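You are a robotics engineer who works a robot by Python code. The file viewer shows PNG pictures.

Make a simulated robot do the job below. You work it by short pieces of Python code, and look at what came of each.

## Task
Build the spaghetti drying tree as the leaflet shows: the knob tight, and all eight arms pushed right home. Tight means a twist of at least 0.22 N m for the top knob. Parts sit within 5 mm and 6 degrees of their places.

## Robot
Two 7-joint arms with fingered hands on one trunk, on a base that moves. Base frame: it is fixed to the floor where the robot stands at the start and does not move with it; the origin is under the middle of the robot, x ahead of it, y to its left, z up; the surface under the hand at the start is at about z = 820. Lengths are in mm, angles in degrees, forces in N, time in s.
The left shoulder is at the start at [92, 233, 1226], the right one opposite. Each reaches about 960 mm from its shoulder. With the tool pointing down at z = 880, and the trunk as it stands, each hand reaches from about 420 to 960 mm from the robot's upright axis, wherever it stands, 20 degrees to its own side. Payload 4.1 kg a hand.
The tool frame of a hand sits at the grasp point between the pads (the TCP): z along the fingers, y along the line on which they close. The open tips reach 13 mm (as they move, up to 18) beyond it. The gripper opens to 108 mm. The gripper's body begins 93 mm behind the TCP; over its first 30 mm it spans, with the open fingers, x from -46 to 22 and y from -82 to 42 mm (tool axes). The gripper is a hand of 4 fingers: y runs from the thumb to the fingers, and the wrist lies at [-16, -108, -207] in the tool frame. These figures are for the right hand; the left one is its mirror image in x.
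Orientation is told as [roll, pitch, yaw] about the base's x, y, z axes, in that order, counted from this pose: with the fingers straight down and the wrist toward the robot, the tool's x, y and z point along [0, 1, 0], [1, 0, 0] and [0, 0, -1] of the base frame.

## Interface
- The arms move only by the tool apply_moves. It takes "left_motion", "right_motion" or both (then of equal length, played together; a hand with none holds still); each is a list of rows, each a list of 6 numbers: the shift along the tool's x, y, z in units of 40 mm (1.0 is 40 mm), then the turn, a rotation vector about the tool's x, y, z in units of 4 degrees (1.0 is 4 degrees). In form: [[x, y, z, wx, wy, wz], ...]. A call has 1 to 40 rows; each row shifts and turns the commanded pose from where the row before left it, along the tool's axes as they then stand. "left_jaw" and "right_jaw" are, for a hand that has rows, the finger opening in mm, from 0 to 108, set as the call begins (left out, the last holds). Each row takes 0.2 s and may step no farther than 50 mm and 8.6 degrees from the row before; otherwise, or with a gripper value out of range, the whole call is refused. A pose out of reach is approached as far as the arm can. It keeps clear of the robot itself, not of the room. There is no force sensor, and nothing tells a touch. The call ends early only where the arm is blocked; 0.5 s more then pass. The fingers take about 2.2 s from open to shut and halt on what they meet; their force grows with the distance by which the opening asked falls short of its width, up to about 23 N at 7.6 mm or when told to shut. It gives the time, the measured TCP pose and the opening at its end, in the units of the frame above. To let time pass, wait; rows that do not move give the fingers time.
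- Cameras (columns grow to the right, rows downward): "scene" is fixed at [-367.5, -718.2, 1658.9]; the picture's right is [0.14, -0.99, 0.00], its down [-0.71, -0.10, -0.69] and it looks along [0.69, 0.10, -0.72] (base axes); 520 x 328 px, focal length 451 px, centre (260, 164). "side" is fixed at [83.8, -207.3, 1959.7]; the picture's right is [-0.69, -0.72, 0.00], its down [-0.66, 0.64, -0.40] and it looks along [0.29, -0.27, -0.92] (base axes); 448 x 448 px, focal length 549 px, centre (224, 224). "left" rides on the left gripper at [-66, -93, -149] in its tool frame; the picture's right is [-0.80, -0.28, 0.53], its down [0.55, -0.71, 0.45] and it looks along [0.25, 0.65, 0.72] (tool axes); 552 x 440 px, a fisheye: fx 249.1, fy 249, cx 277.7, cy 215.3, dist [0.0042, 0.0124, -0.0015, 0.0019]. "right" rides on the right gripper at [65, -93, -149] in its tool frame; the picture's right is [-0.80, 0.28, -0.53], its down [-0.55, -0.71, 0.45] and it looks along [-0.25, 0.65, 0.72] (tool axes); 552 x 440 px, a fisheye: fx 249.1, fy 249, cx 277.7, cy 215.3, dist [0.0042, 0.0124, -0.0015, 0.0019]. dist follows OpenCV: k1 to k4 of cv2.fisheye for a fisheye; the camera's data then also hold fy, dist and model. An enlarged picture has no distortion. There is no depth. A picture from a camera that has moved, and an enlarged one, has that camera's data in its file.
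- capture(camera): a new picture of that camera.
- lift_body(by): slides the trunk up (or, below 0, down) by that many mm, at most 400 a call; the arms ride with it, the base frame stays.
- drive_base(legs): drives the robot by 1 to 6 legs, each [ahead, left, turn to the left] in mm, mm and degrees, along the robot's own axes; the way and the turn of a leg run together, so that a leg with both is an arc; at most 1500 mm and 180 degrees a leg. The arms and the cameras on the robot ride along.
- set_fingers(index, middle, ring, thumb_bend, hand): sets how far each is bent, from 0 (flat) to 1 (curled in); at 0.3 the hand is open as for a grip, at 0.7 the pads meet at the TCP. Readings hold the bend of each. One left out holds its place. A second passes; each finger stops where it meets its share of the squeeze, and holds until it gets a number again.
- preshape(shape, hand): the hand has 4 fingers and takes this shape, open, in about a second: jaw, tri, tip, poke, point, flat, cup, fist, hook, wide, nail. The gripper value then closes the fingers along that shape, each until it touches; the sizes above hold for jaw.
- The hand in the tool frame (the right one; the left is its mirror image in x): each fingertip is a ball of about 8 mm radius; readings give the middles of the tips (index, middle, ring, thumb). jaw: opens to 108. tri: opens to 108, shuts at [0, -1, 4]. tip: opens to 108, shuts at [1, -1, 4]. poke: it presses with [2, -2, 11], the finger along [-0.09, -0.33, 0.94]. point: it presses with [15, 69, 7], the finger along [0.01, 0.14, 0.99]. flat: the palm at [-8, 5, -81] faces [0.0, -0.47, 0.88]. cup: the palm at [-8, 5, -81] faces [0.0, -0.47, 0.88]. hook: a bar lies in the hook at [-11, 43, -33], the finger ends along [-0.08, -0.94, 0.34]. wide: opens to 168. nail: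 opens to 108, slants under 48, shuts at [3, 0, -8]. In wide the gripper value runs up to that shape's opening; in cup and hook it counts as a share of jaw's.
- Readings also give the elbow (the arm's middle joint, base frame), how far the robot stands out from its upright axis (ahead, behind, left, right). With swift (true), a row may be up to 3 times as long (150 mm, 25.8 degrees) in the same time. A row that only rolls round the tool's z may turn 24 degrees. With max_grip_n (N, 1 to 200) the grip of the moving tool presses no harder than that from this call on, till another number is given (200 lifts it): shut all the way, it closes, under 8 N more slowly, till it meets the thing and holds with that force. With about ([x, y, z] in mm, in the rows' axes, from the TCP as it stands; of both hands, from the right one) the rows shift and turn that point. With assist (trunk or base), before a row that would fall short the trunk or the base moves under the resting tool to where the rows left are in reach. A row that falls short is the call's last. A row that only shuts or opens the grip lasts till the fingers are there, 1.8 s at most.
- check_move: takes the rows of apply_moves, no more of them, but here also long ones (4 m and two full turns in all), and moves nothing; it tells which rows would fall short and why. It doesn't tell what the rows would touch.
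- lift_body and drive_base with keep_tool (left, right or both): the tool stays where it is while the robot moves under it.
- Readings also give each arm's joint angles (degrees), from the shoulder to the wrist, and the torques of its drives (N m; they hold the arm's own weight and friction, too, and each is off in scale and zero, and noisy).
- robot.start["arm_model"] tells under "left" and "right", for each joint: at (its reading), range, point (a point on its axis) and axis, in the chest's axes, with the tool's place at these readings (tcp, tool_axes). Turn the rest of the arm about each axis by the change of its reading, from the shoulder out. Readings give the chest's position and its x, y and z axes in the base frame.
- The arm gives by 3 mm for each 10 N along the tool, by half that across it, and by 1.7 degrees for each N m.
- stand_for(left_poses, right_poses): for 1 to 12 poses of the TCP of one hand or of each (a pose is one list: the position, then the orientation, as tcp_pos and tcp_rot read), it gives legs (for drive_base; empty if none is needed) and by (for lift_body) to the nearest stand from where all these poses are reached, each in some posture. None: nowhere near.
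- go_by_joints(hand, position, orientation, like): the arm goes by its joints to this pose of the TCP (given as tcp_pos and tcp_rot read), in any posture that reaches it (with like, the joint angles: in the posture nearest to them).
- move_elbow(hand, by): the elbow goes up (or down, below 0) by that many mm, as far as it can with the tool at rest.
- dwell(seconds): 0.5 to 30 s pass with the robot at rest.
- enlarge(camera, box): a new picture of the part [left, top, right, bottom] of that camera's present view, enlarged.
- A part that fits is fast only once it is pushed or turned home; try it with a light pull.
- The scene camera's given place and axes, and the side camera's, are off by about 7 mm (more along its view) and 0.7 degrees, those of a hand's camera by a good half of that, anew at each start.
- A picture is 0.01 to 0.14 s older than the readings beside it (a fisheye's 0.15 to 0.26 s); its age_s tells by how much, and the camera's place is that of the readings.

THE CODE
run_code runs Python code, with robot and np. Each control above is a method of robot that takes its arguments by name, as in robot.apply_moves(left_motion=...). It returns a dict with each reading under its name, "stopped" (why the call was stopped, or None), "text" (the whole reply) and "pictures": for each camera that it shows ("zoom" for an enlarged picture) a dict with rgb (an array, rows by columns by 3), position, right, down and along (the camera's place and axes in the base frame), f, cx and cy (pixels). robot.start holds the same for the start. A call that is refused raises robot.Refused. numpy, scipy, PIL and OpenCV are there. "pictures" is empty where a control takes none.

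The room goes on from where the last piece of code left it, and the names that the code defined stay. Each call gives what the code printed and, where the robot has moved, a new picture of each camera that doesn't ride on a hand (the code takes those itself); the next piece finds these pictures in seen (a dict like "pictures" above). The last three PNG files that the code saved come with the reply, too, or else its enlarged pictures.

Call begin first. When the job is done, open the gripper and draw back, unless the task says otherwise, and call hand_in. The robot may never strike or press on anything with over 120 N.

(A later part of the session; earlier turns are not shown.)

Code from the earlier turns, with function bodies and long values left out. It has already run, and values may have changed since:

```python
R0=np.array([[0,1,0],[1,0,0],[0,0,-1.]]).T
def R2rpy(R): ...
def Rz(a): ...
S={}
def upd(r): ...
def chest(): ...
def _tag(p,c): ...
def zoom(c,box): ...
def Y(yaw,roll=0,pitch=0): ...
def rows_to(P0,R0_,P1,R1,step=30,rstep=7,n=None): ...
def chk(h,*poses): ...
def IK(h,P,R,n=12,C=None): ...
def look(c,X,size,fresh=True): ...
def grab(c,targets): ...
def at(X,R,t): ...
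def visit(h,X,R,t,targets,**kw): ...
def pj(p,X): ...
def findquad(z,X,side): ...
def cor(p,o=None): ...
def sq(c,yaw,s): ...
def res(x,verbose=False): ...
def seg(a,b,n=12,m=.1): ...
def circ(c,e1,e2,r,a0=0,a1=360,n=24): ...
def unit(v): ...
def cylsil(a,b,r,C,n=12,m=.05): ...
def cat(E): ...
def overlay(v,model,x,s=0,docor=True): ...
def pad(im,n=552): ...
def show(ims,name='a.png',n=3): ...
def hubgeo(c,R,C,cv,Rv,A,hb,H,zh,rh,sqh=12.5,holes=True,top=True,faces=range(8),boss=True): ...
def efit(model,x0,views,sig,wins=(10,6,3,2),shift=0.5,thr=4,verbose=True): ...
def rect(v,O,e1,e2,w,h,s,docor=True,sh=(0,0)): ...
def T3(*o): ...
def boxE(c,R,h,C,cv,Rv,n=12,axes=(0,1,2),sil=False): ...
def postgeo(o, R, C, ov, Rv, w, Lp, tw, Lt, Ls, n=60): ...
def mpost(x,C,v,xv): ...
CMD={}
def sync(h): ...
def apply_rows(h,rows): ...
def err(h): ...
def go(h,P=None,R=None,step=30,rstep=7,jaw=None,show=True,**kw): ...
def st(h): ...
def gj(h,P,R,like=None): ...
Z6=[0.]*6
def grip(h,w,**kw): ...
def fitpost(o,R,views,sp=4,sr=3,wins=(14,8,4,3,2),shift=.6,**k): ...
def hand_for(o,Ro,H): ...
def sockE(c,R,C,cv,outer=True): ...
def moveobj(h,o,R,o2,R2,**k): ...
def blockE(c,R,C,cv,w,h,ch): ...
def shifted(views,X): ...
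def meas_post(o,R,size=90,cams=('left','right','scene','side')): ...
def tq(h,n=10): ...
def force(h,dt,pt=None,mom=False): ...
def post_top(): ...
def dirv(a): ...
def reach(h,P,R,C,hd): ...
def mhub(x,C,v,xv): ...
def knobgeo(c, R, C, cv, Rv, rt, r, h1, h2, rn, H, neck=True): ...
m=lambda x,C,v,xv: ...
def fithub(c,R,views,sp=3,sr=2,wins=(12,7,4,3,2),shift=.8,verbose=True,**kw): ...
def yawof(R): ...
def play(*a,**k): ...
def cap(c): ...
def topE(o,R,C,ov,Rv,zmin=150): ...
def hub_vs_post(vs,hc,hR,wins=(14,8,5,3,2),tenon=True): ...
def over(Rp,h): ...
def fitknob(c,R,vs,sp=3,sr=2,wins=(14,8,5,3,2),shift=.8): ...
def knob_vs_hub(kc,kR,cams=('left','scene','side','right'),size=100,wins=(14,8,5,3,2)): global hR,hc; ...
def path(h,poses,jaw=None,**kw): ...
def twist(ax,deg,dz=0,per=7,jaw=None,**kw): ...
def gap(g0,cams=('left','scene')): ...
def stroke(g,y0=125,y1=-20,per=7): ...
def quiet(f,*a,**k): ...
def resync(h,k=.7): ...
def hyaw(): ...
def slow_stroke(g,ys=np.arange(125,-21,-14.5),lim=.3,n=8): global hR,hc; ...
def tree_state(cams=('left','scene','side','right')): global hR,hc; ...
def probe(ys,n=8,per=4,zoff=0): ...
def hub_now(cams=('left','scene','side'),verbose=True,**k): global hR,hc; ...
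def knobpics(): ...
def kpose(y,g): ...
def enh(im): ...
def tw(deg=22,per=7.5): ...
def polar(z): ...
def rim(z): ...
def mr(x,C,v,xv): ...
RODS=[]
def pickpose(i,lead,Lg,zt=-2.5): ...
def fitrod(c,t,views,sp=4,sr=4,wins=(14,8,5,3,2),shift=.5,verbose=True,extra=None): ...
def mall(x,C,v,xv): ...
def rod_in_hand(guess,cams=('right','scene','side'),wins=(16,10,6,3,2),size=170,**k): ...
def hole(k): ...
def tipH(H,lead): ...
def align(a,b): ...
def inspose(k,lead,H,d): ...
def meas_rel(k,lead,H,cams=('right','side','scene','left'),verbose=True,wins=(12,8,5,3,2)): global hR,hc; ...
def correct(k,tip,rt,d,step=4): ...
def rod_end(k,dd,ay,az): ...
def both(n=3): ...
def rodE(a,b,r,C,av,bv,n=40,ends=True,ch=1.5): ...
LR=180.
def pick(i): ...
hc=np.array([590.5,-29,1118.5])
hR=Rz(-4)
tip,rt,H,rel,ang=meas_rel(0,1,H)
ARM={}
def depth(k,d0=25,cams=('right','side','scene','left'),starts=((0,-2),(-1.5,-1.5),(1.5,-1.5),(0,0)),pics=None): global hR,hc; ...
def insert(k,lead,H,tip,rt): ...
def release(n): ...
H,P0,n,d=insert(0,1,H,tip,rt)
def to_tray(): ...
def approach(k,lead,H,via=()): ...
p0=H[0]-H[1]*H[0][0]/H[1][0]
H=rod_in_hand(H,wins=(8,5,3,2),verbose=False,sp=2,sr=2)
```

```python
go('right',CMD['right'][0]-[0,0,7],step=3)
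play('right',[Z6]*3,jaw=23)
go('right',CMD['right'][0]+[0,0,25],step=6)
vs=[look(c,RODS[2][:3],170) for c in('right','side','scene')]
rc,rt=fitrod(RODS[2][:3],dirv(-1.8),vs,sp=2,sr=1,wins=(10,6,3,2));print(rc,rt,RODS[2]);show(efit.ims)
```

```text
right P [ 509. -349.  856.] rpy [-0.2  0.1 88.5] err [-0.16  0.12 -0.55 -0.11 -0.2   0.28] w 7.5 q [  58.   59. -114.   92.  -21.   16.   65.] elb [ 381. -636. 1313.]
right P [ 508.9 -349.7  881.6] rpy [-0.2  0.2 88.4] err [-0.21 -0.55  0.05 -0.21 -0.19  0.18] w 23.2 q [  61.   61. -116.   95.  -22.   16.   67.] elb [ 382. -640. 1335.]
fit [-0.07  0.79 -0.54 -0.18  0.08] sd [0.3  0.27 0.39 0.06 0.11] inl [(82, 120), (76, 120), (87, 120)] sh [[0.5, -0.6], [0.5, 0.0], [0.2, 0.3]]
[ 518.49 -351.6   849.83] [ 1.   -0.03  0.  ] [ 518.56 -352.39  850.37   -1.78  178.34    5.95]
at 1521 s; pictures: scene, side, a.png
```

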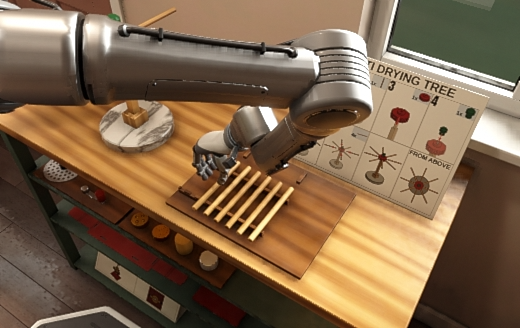

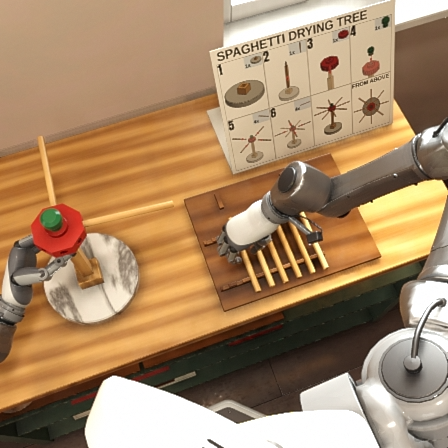

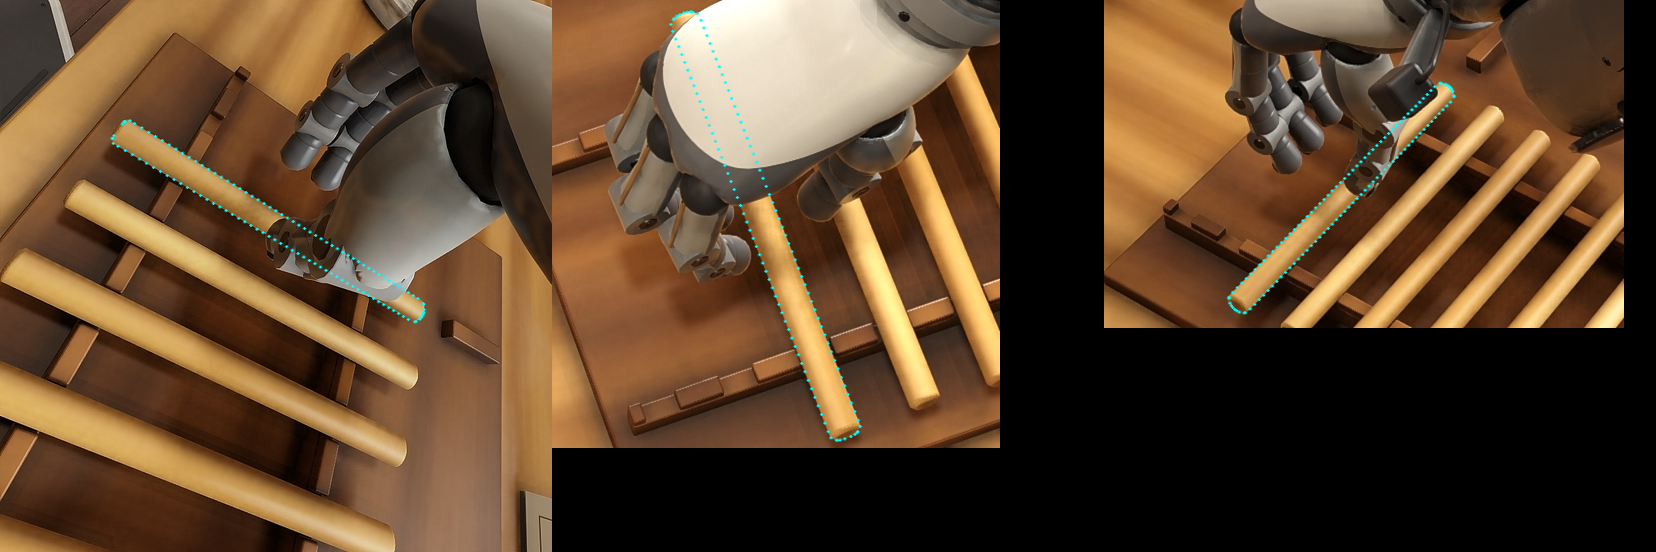

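```python
def yz0(H): return (H[0]-H[1]*H[0][0]/H[1][0])[1:]
def pick(i,zt=0.0):
    x=RODS[i].copy();R=Y(x[3]+93);d=dirv(x[3]);p=x[:3]-d*9.5;p[2]=850.35
    Pp=at(p,R,[0,-3,zt])
    if CMD['right'][0][2]>930: go('right',Pp+[0,0,90],R,step=30,jaw=23,show=False,max_grip_n=6);resync('right')
    go('right',Pp+[0,0,28],R,step=20,show=False);resync('right',.5)
    vs=[look(c,x[:3],170) for c in('right','side','scene')]
    rc,rt=fitrod(x[:3]-d*.7,d,vs,sp=1.5,sr=.5,wins=(8,5,3,2),verbose=False);dv=rc-(x[:3]-d*.7)
    print('>> rod',i,'shift',dv.round(1),efit.q)
    if np.linalg.norm(dv)>2.5 or efit.q[0][0]<40: show(efit.ims);raise RuntimeError('rod moved?')
    E=[]
    for h in(22,18,14,11,8): go('right',Pp+[0,0,h],R,step=8,show=False);E.append(err('right'))
    E=np.mean(E,0);P_,R_=CMD['right'];CMD['right']=(P_+E[:3],R_)
    T0=tq('right',3)[0]
    for h in(3,0):
        go('right',Pp+[0,0,h],R,step=3,show=False);F=force('right',tq('right',2)[0]-T0)
        if np.linalg.norm(F[:3])>4.5: raise RuntimeError(f'contact {h} {F}')
    print('>> at pick',err('right').round(1),F[:3].round(1))
    play('right',[Z6]*7,jaw=0,max_grip_n=6)
    go('right',Pp+[0,0,10],R,step=4,show=False)
    H=rod_in_hand((np.array([-9.,-2,.8]),unit([-1.,-.06,0])),wins=(12,8,5,3,2),verbose=False,sp=2,sr=3)
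    upd(robot.dwell(seconds=6));H2=rod_in_hand(H,wins=(8,5,3,2),verbose=False,sp=2,sr=2)
    dz=yz0(H2)[1]-yz0(H)[1];ds=H2[1][2]/H2[1][0]-H[1][2]/H[1][0]
    ok=abs(dz)<.7 and abs(ds)<.02 and -2.5<yz0(H2)[1]<2.8
    print('>> creep',round(dz,2),round(ds,3),'ok',ok)
    if not ok:
        go('right',Pp+[0,0,1+yz0(H2)[1]-zt],R,step=3,show=False);play('right',[Z6]*3,jaw=23);go('right',Pp+[0,0,28],R,step=6,show=False)
        raise RuntimeError('grip not steady; rod set back')
    return H2
H=pick(2);show(efit.ims,'b.png')
approach(2,-1,H)
tip,rt,H,rel,ang=meas_rel(2,-1,H);show(meas_rel.ims,n=3)
```

```text
>> rod 2 shift [ 0.5  0.8 -0.8] [(87, 120), (76, 120), (86, 120)]
>> at pick [-0.3  0.1  1.4 -0.2 -0.   0.1] [-0.   2.1  0.6]
>> t 1535.6 rod in hand: centre x -8.8 y,z at x=0 [-1.8  1.4] slope [ 0.1  -0.02] [(85, 120), (67, 120), (67, 120)] [0.69, 0.69, 0.7, 0.66]
>> t 1541.6 rod in hand: centre x -8.8 y,z at x=0 [-1.7  1.5] slope [ 0.09 -0.01] [(86, 120), (77, 120), (70, 120)] [0.69, 0.69, 0.7, 0.66]
>> creep 0.11 0.014 ok True
right hand would fall short: row 11, 12, 13, 14, 15, 16, 17, 18, 19 (row 11: joint 6, 7 at its end (1 is at the shoulder); short by 47.0 mm and 5.0 degrees; another posture of the arm reaches the last pose; with assist the robot looks for a place from which the rows are in reach)
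right fingertips at the last pose, as now bent (base frame): [[597.0, -148.0, 1103.0], [590.0, -164.0, 1103.0], [582.0, -180.0, 1107.0], [572.0, -147.0, 1104.0]]
Traceback (most recent call last):
  File "code101", line 32, in <module>
    approach(2,-1,H)
    ~~~~~~~~^^^^^^^^
  File "code98", line 10, in approach
    if not tx.startswith('every'): print(tx);raise RuntimeError('reach')
                                             ^^^^^^^^^^^^^^^^^^^^^^^^^^^
RuntimeError: reach
at 1542 s; pictures: scene, side, b.png
```

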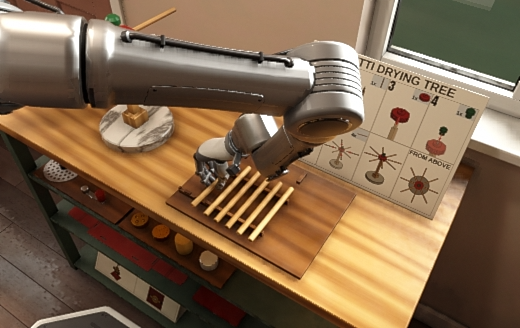

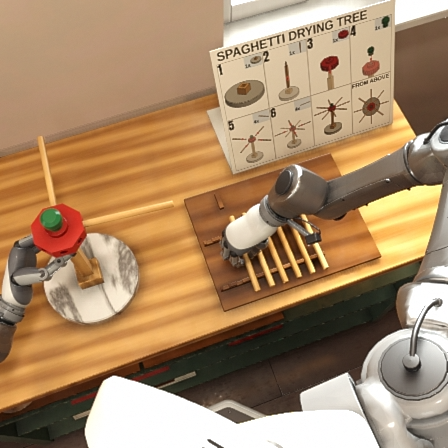

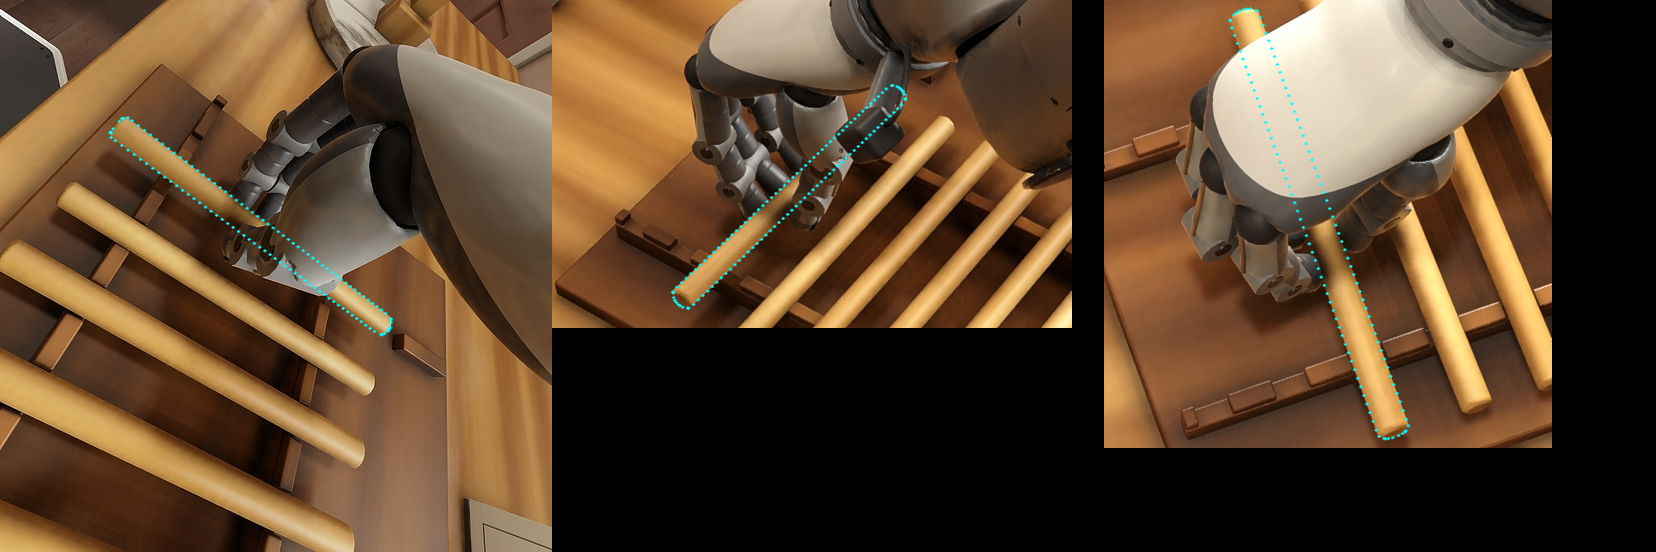

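```python
def plans(k,lead,H):
    P,R=CMD['right'];Pi,Ri=inspose(k,lead,H,16);c,n=hole(k);y1=yawof(Ri@R0.T);out=[]
    up=(np.array([540,min(P[1],-370),960.]),R);top=(np.r_[Pi[:2],1205],Ri)
    opts=[[([600,-380,1205],np.clip(y1,53,108))],
          [([660,-400,1100],50),([660,-330,1205],20),([640,-100,1205],np.clip(y1,0,90))],
          [([660,-380,1205],60),([660,-30,1205],60)],
          [([560,-400,1100],40),([600,-330,1205],10)],
          [([660,-380,1205],80),([640,0,1205],80),([620,80,1205],(80+y1)/2)],
          [([660,-400,1050],20),([660,-330,1205],0)]]
    for j,o in enumerate(opts):
        ps=[up]+[(np.array(p,float),Y(y)) for p,y in o]+[top]
        tx=chk('right',*ps,(Pi,Ri),(Pi-n*45,Ri));print(j,tx.split('\n')[0][:130])
        if tx.startswith('every'): out.append(ps)
    return out,Pi,Ri
pl,Pi,Ri=plans(2,-1,H);print(Pi,R2rpy(Ri))
for q,e in IK('right',Pi,Ri): print(q.round(),e.round())
```

```text
0 right hand would fall short: row 10, 11, 12, 13, 14, 15, 16, 17, 18, 19 (row 10: joint 6, 7 at its end (1 is at the shoulder); sho
1 every row is in reach
2 right hand would fall short: row 16 (row 16: the arm would meet the robot's body; short by 31.0 mm and 11.0 degrees; another postu
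3 every row is in reach
4 right hand would fall short: row 18 (row 18: the arm would meet the robot's body; short by 7.0 mm and 3.0 degrees; another posture
5 every row is in reach
[ 602.64  127.94 1106.67] [-0.58  0.03  0.44]
[ 101.    0. -102.   87.   60.  -73.  119.] [ 484. -203. 1447.]
[ 89.   0. -90.  86.  49. -85. 110.] [ 490. -224. 1376.]
[ 89.   0. -90.  86.  49. -85. 110.] [ 490. -224. 1375.]
[ 86.  -0. -87.  85.  46. -88. 107.] [ 487. -227. 1355.]
[  85.   -2.  -71.   68. -137.   87.  -95.] [ 485. -218. 1360.]
[ 123.   -9. -124.   64.  -79.   46.  -82.] [ 416. -120. 1537.]
[  50.  -22.  -50.   74.   -7. -100.   65.] [ 359. -164. 1177.]
[  50.  -22.  -49.   73.   -7. -100.   65.] [ 357. -163. 1176.]
at 1542 s; pictures: scene, side
```

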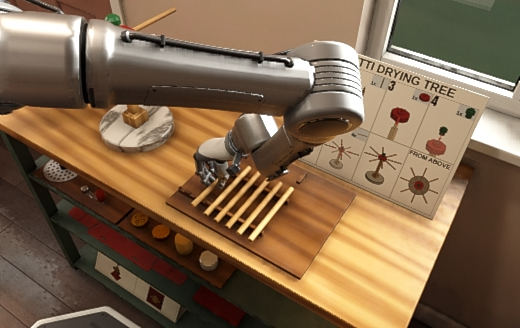

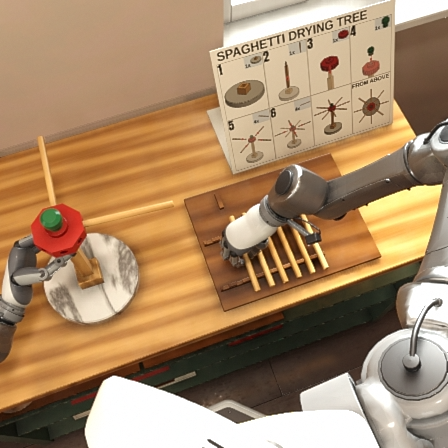

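```python
def follow(ps,Pi,Ri):
    for p,r in ps:
        rr=go('right',p,r,step=25,rstep=5,show=False)
        if rr.get('stopped') or np.linalg.norm(err('right')[:3])>6: st('right');raise RuntimeError('short')
    resync('right');go('right',Pi+[0,0,25],Ri,step=20,show=False);resync('right',.5);go('right',Pi,Ri,step=10)
follow(pl[1],Pi,Ri)
tip,rt,H,rel,ang=meas_rel(2,-1,H);show(meas_rel.ims,n=3)
```

```text
right P [ 600.2  128.5 1105.8] rpy [-0.4  0.2  0.6] err [-2.42  0.53 -0.87  0.18  0.18  0.16] w 6.2 q [ 110.   -1. -109.   89.   66.  -64.  124.] elb [ 465. -184. 1494.]
>> hub [ 590.1  -27.3 1118. ] [ 0.1 -0.4 -4.2] [129, 69, 149, 85] | tip out,side,up [14.67  2.2  -0.15] ang [-0.22  1.1 ] sd [0.15 0.24 0.14 0.09 0.09] [22, 62, 0, 0, 58, 70, 39, 58] inhand -9.3 [-0.2 -0.9]
at 1556 s; pictures: scene, side, a.png
```

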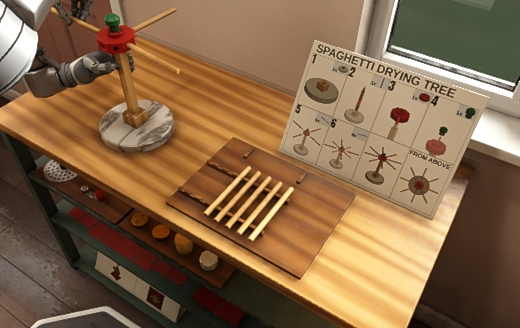

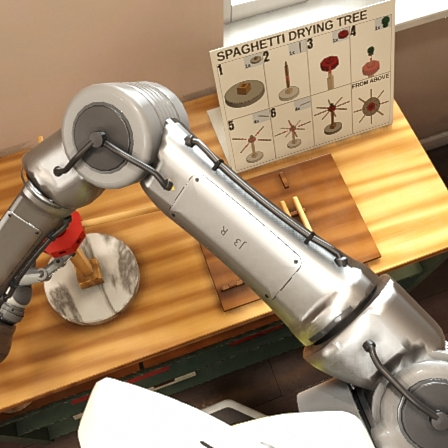

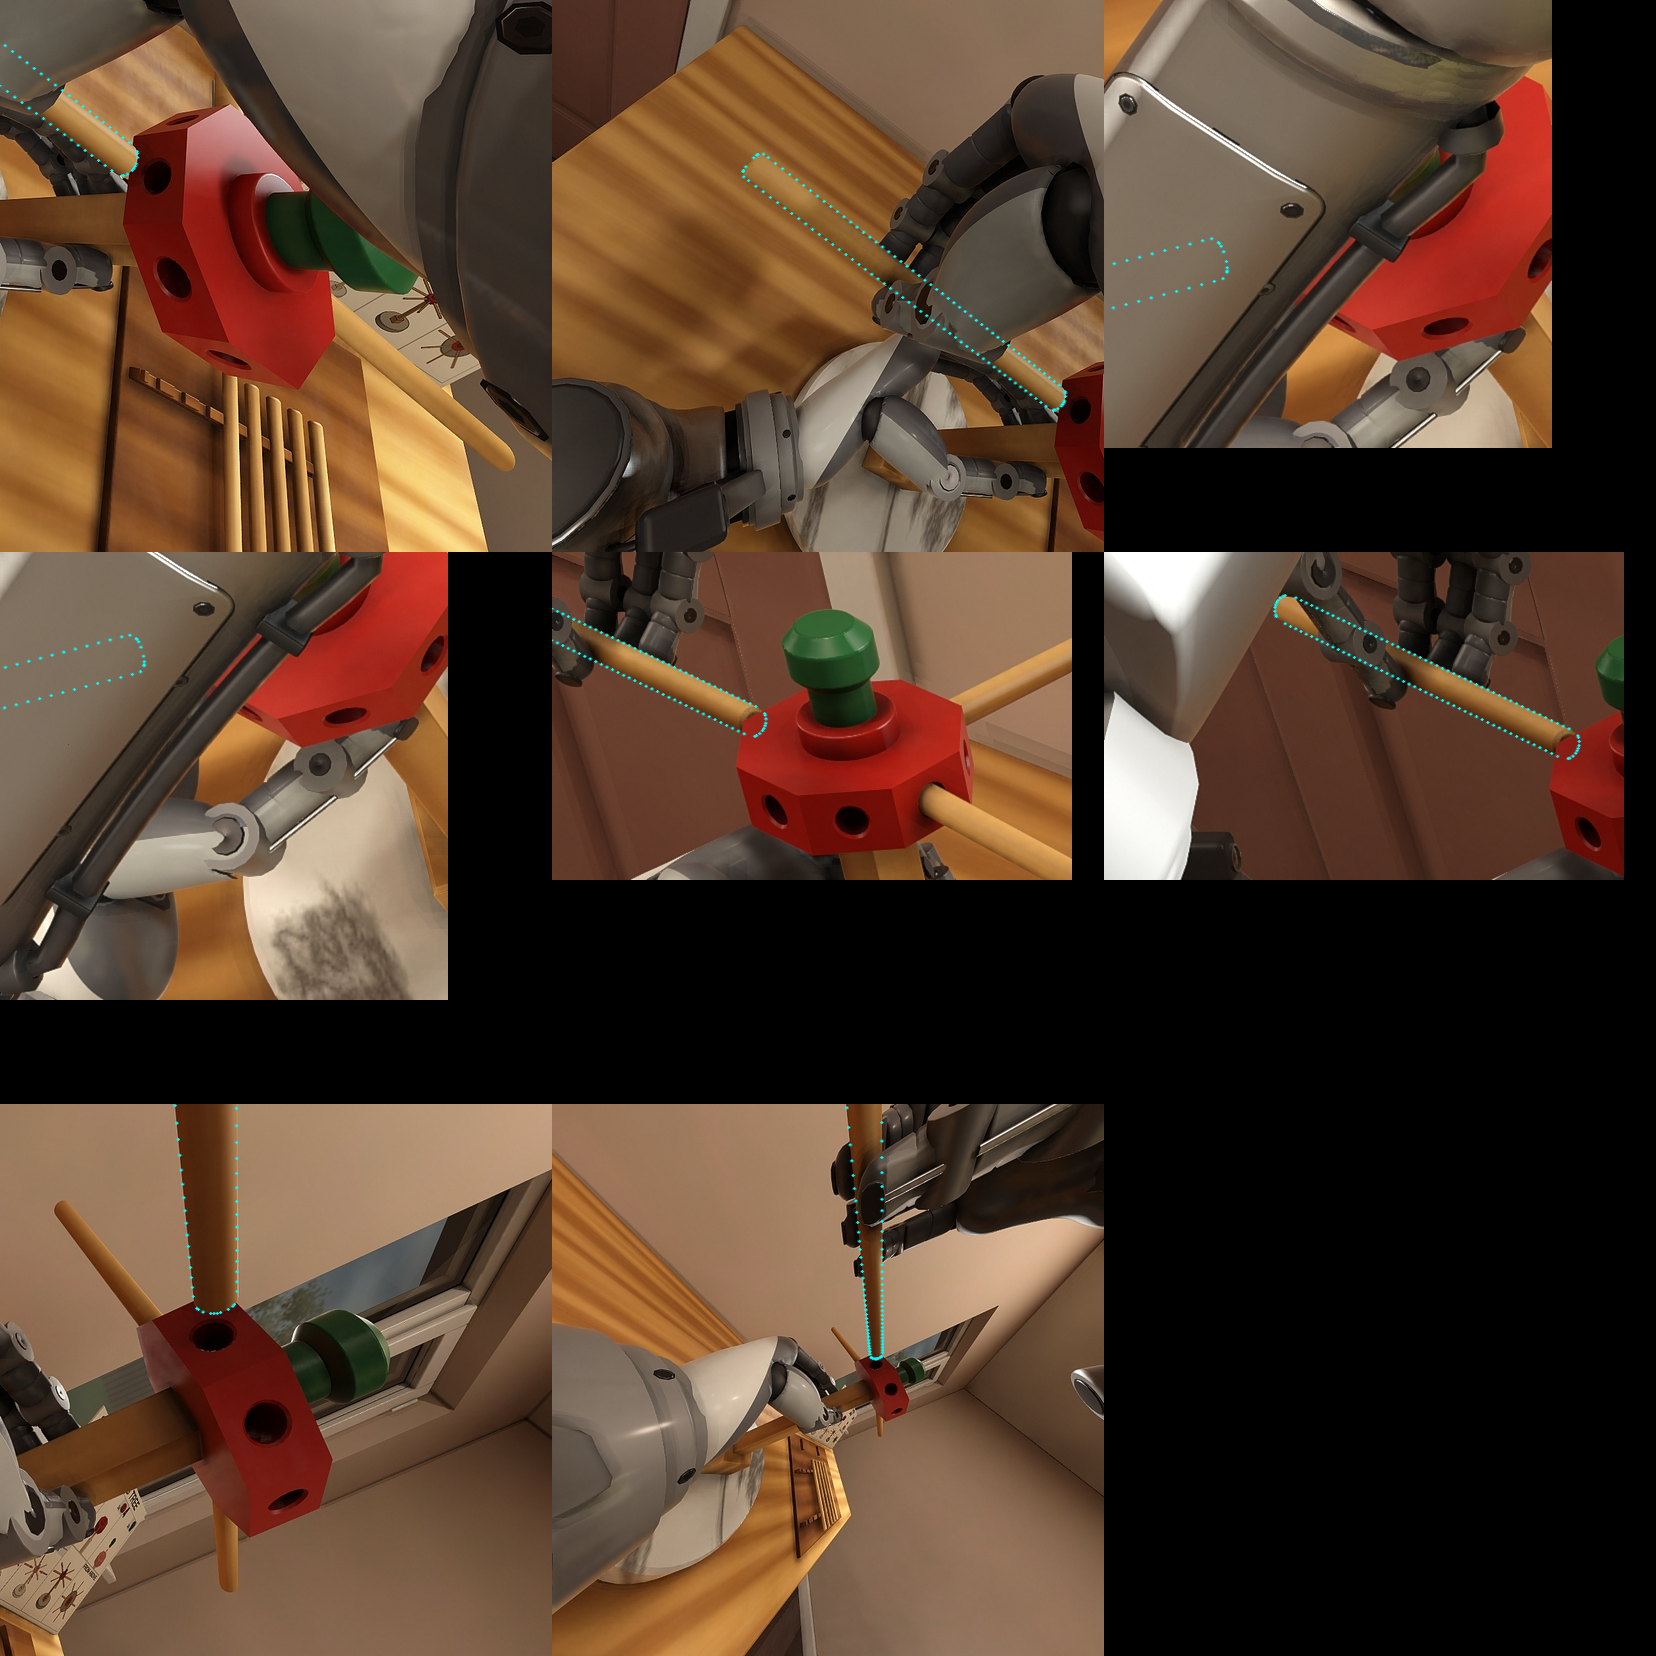

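```python
def insert(k,lead,H,tip,rt):
    correct(k,tip,rt,7)
    for it in range(3):
        tip,rt,H,rel,ang=meas_rel(k,lead,H,wins=(8,5,3,2))
        if np.hypot(rel[1],rel[2])<1.3 and np.abs(ang).max()<1.2: break
        correct(k,tip,rt,7)
    else: raise RuntimeError('not aligned')
    correct(k,tip,rt,3);c,n=hole(k)
    T0=tq('right',3)[0];P0=CMD['right'][0]-n*3;log=[]
    for d in(1,4,8,14,20,24,26,28,30,32):
        go('right',P0-n*d,step=2,show=False);F=force('right',tq('right',2)[0]-T0)[:3];log.append((d,round(F@n,1),round(np.linalg.norm(np.cross(F,n)),1)))
        if F@n>(3. if d>=24 else 2.5) or np.linalg.norm(F)>5.5: break
    print('>> travel, push, side',[tuple(map(float,l)) for l in log])
    insert.state=(H,P0,n,d,T0)
    if d<24: raise RuntimeError('stuck early')
    return H,P0,n,d
H,P0,n,d=insert(2,-1,H,tip,rt)
release(n);depth(2);show(depth.ims[:6])
```

```text
>> hub [ 590.   -27.2 1118. ] [ 0.1 -0.4 -4.3] [101, 68, 145, 97] | tip out,side,up [7.53 0.02 0.24] ang [-0.27 -0.1 ] sd [0.16 0.3  0.14 0.09 0.09] [28, 66, 0, 0, 59, 74, 44, 67] inhand -8.5 [-2.3 -0.1]
>> travel, push, side [(1.0, -0.3, 0.3), (4.0, 0.1, 0.7), (8.0, 0.1, 1.0), (14.0, 0.2, 0.4), (20.0, 0.0, 0.7), (24.0, 0.1, 1.0), (26.0, 1.2, 0.7), (28.0, 2.7, 1.0), (30.0, 4.2, 1.0)]
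>> arm 2 depth 25.36 +- 0.32 ang [-0.61 -1.83] hub [ 589.5  -27.  1118. ] -4.0 [91, 109, 149, 99] [51, 20, 1, 1, 63, 35, 64, 31]
at 1583 s; pictures: scene, side, a.png
```

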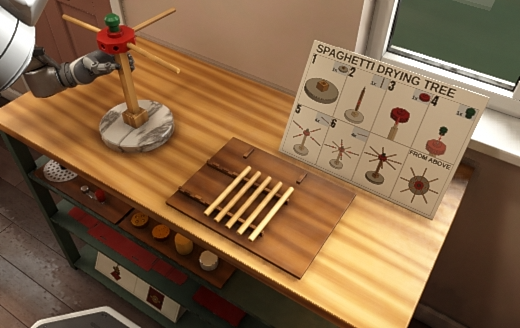

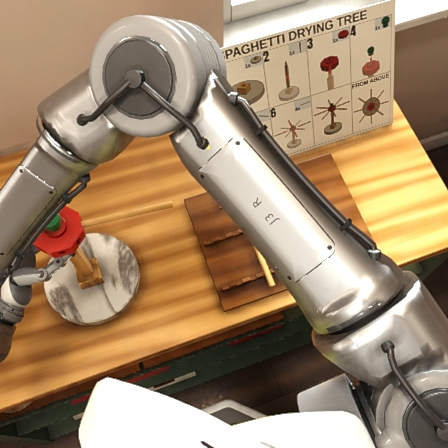

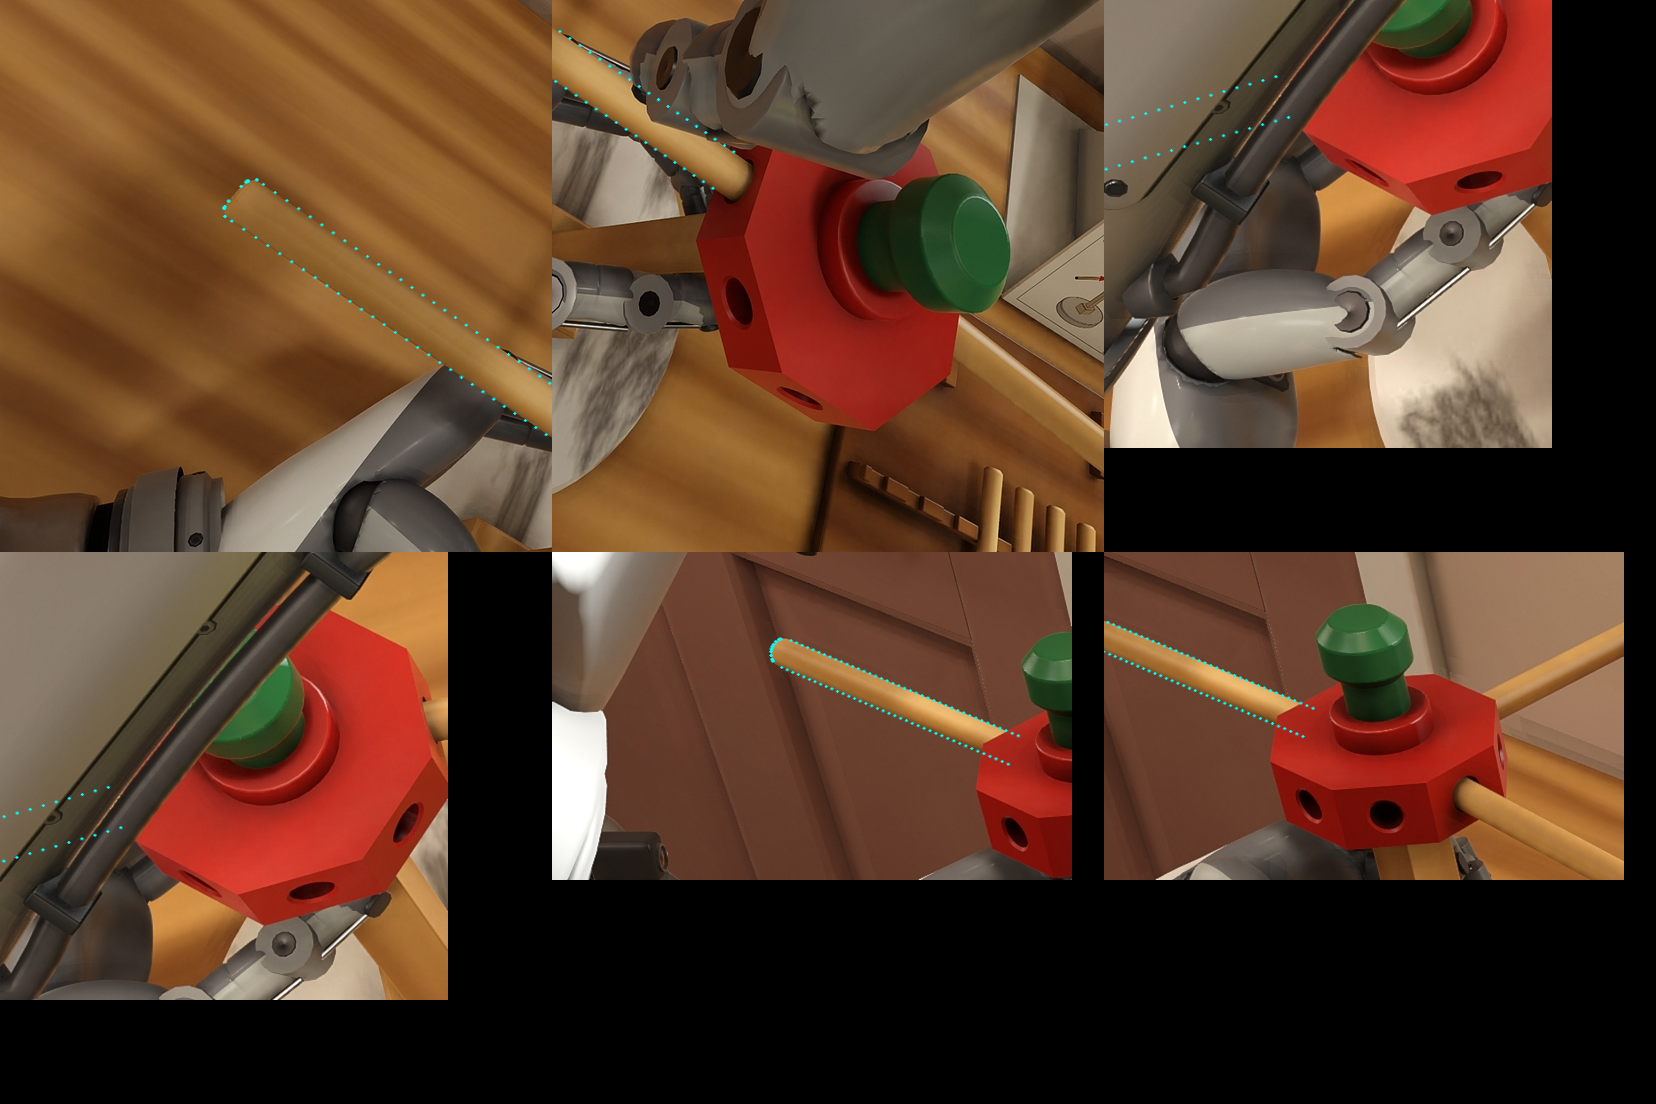

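```python
def to_tray():
    P,R=CMD['right'];up=(np.r_[P[:2],1205],R);y=hyaw()
    for o in ([([600,-380,1205],np.clip(y,45,90)),([560,-400,1020],88)],[([620,-330,1205],y),([600,-400,1100],50),([560,-400,1020],88)],[([640,-100,1205],70),([640,-380,1205],70),([560,-400,1020],88)]):
        ps=[up]+[(np.array(p,float),Y(a)) for p,a in o]
        if chk('right',*ps,([510,-420,850],Y(91))).startswith('every'): break
    else: raise RuntimeError('no way back')
    for p,r in ps:
        rr=go('right',p,r,step=35,show=False)
        if rr.get('stopped') or np.linalg.norm(err('right')[:3])>6: st('right');raise RuntimeError('short')
to_tray();H=pick(3);show(efit.ims,'b.png')
pl,Pi,Ri=plans(4,-1,H);print(Pi,R2rpy(Ri))
for q,e in IK('right',Pi,Ri): print(q.round(),e.round())
```

```text
>> rod 3 shift [ 0.8 -0.4 -1.6] [(86, 120), (77, 120), (75, 120)]
>> at pick [ 1.7 -0.5 -0.6  0.3  0.2 -0.1] [0.1 2.7 1.6]
>> t 1606.4 rod in hand: centre x -10.4 y,z at x=0 [-2.9  2.5] slope [0.08 0.01] [(90, 120), (68, 120), (69, 120)] [0.68, 0.69, 0.7, 0.65]
>> t 1612.4 rod in hand: centre x -10.7 y,z at x=0 [-3.4  2.8] slope [ 0.06 -0.01] [(84, 120), (71, 120), (69, 120)] [0.69, 0.69, 0.7, 0.66]
>> creep 0.28 -0.017 ok False
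Traceback (most recent call last):
  File "code105", line 11, in <module>
    to_tray();H=pick(3);show(efit.ims,'b.png')
                ~~~~^^^
  File "code101", line 29, in pick
    raise RuntimeError('grip not steady; rod set back')
RuntimeError: grip not steady; rod set back
at 1617 s; pictures: scene, side, 3256_zoom.png, 3258_zoom.png, 3260_zoom.png
```

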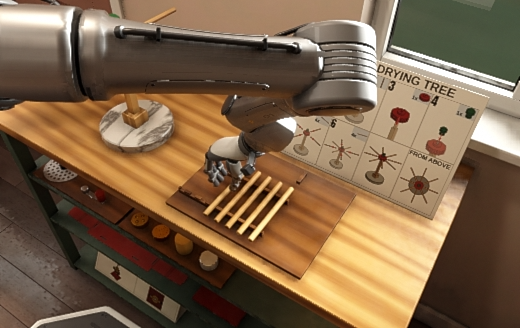

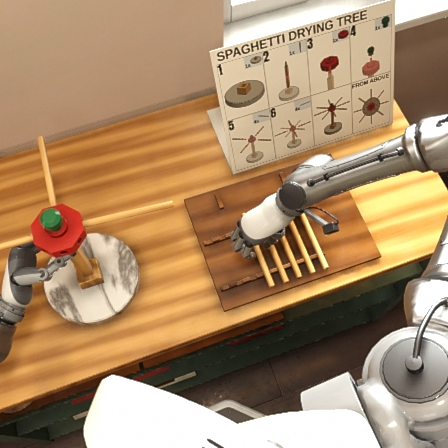

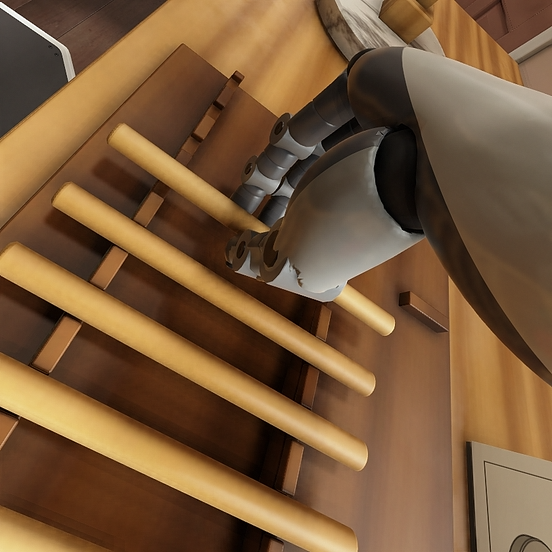

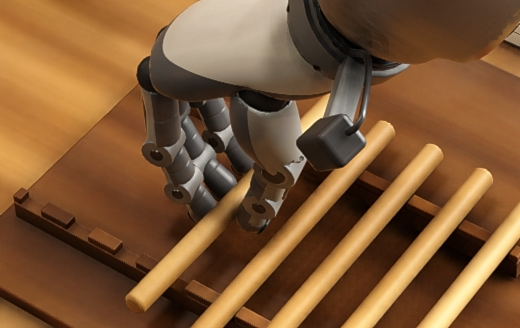

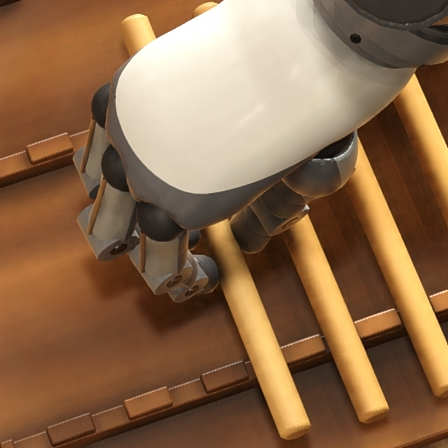

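```python
def pick(i,zt=-1.0,op=20):
    x=RODS[i].copy();R=Y(x[3]+93);d=dirv(x[3]);p=x[:3]-d*9.5;p[2]=850.35
    Pp=at(p,R,[0,-3,zt])
    play('right',[Z6]*2,jaw=30,max_grip_n=6)
    if CMD['right'][0][2]>930: go('right',Pp+[0,0,90],R,step=30,show=False);resync('right')
    go('right',Pp+[0,0,28],R,step=20,show=False,jaw=op);resync('right',.5)
    vs=[look(c,x[:3],170) for c in('right','side','scene')]
    rc,rt=fitrod(x[:3]-d*.7,d,vs,sp=1.5,sr=.5,wins=(8,5,3,2),verbose=False);dv=rc-(x[:3]-d*.7)
    print('>> rod',i,'shift',dv.round(1),efit.q,'thumb',S['right_fingertips'][3])
    if np.abs(dv[1:]).max()>2.5 or abs(dv[0])>5 or efit.q[0][0]<40: show(efit.ims);raise RuntimeError('rod moved?')
    E=[]
    for h in(22,18,14,11,8): go('right',Pp+[0,0,h],R,step=8,show=False);E.append(err('right'))
    E=np.mean(E,0);P_,R_=CMD['right'];CMD['right']=(P_+E[:3],R_)
    T0=tq('right',3)[0]
    for h in(3,0):
        go('right',Pp+[0,0,h],R,step=3,show=False);F=force('right',tq('right',2)[0]-T0)
        if np.linalg.norm(F[:3])>4.5: raise RuntimeError(f'contact {h} {F}')
    print('>> at pick',err('right').round(1),F[:3].round(1))
    play('right',[Z6]*7,jaw=0,max_grip_n=6)
    go('right',Pp+[0,0,10],R,step=4,show=False)
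    H=rod_in_hand((np.array([-9.,-2,.5]),unit([-1.,-.06,0])),wins=(12,8,5,3,2),verbose=False,sp=2,sr=3)
    upd(robot.dwell(seconds=6));H2=rod_in_hand(H,wins=(8,5,3,2),verbose=False,sp=2,sr=2)
    dz=yz0(H2)[1]-yz0(H)[1];ds=H2[1][2]/H2[1][0]-H[1][2]/H[1][0]
    ok=abs(dz)<.7 and abs(ds)<.02 and -2.5<yz0(H2)[1]<2.8
    print('>> creep',round(dz,2),round(ds,3),'ok',ok)
    if not ok:
        go('right',Pp+[0,0,1+yz0(H2)[1]-zt],R,step=3,show=False);play('right',[Z6]*3,jaw=op);go('right',Pp+[0,0,28],R,step=6,show=False)
        raise RuntimeError('grip not steady; rod set back')
    return H2
H=pick(3);show(efit.ims,'b.png')
pl,Pi,Ri=plans(4,-1,H);print(Pi,R2rpy(Ri))
for q,e in IK('right',Pi,Ri): print(q.round(),e.round())
```

```text
>> rod 3 shift [-0.2  1.  -1.4] [(92, 120), (75, 120), (81, 120)] thumb [-0.5, -18.0, 3.2]
>> at pick [ 0.3  0.1 -1.3  0.   0.  -0.2] [-0.1  0.3 -0.2]
>> t 1632.4 rod in hand: centre x -8.8 y,z at x=0 [-3.6 -1.3] slope [0.09 0.  ] [(90, 120), (76, 120), (66, 120)] [0.69, 0.7, 0.7, 0.65]
>> t 1638.4 rod in hand: centre x -9.9 y,z at x=0 [-4.4 -4.5] slope [ 0.11 -0.03] [(21, 120), (28, 120), (50, 120)] [0.71, 0.71, 0.71, 0.69]
>> creep -3.22 -0.034 ok False
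Traceback (most recent call last):
  File "code106", line 31, in <module>
    H=pick(3);show(efit.ims,'b.png')
  File "code106", line 29, in pick
    raise RuntimeError('grip not steady; rod set back')
RuntimeError: grip not steady; rod set back
at 1643 s; pictures: scene, side, 3299_zoom.png, 3301_zoom.png, 3303_zoom.png
```

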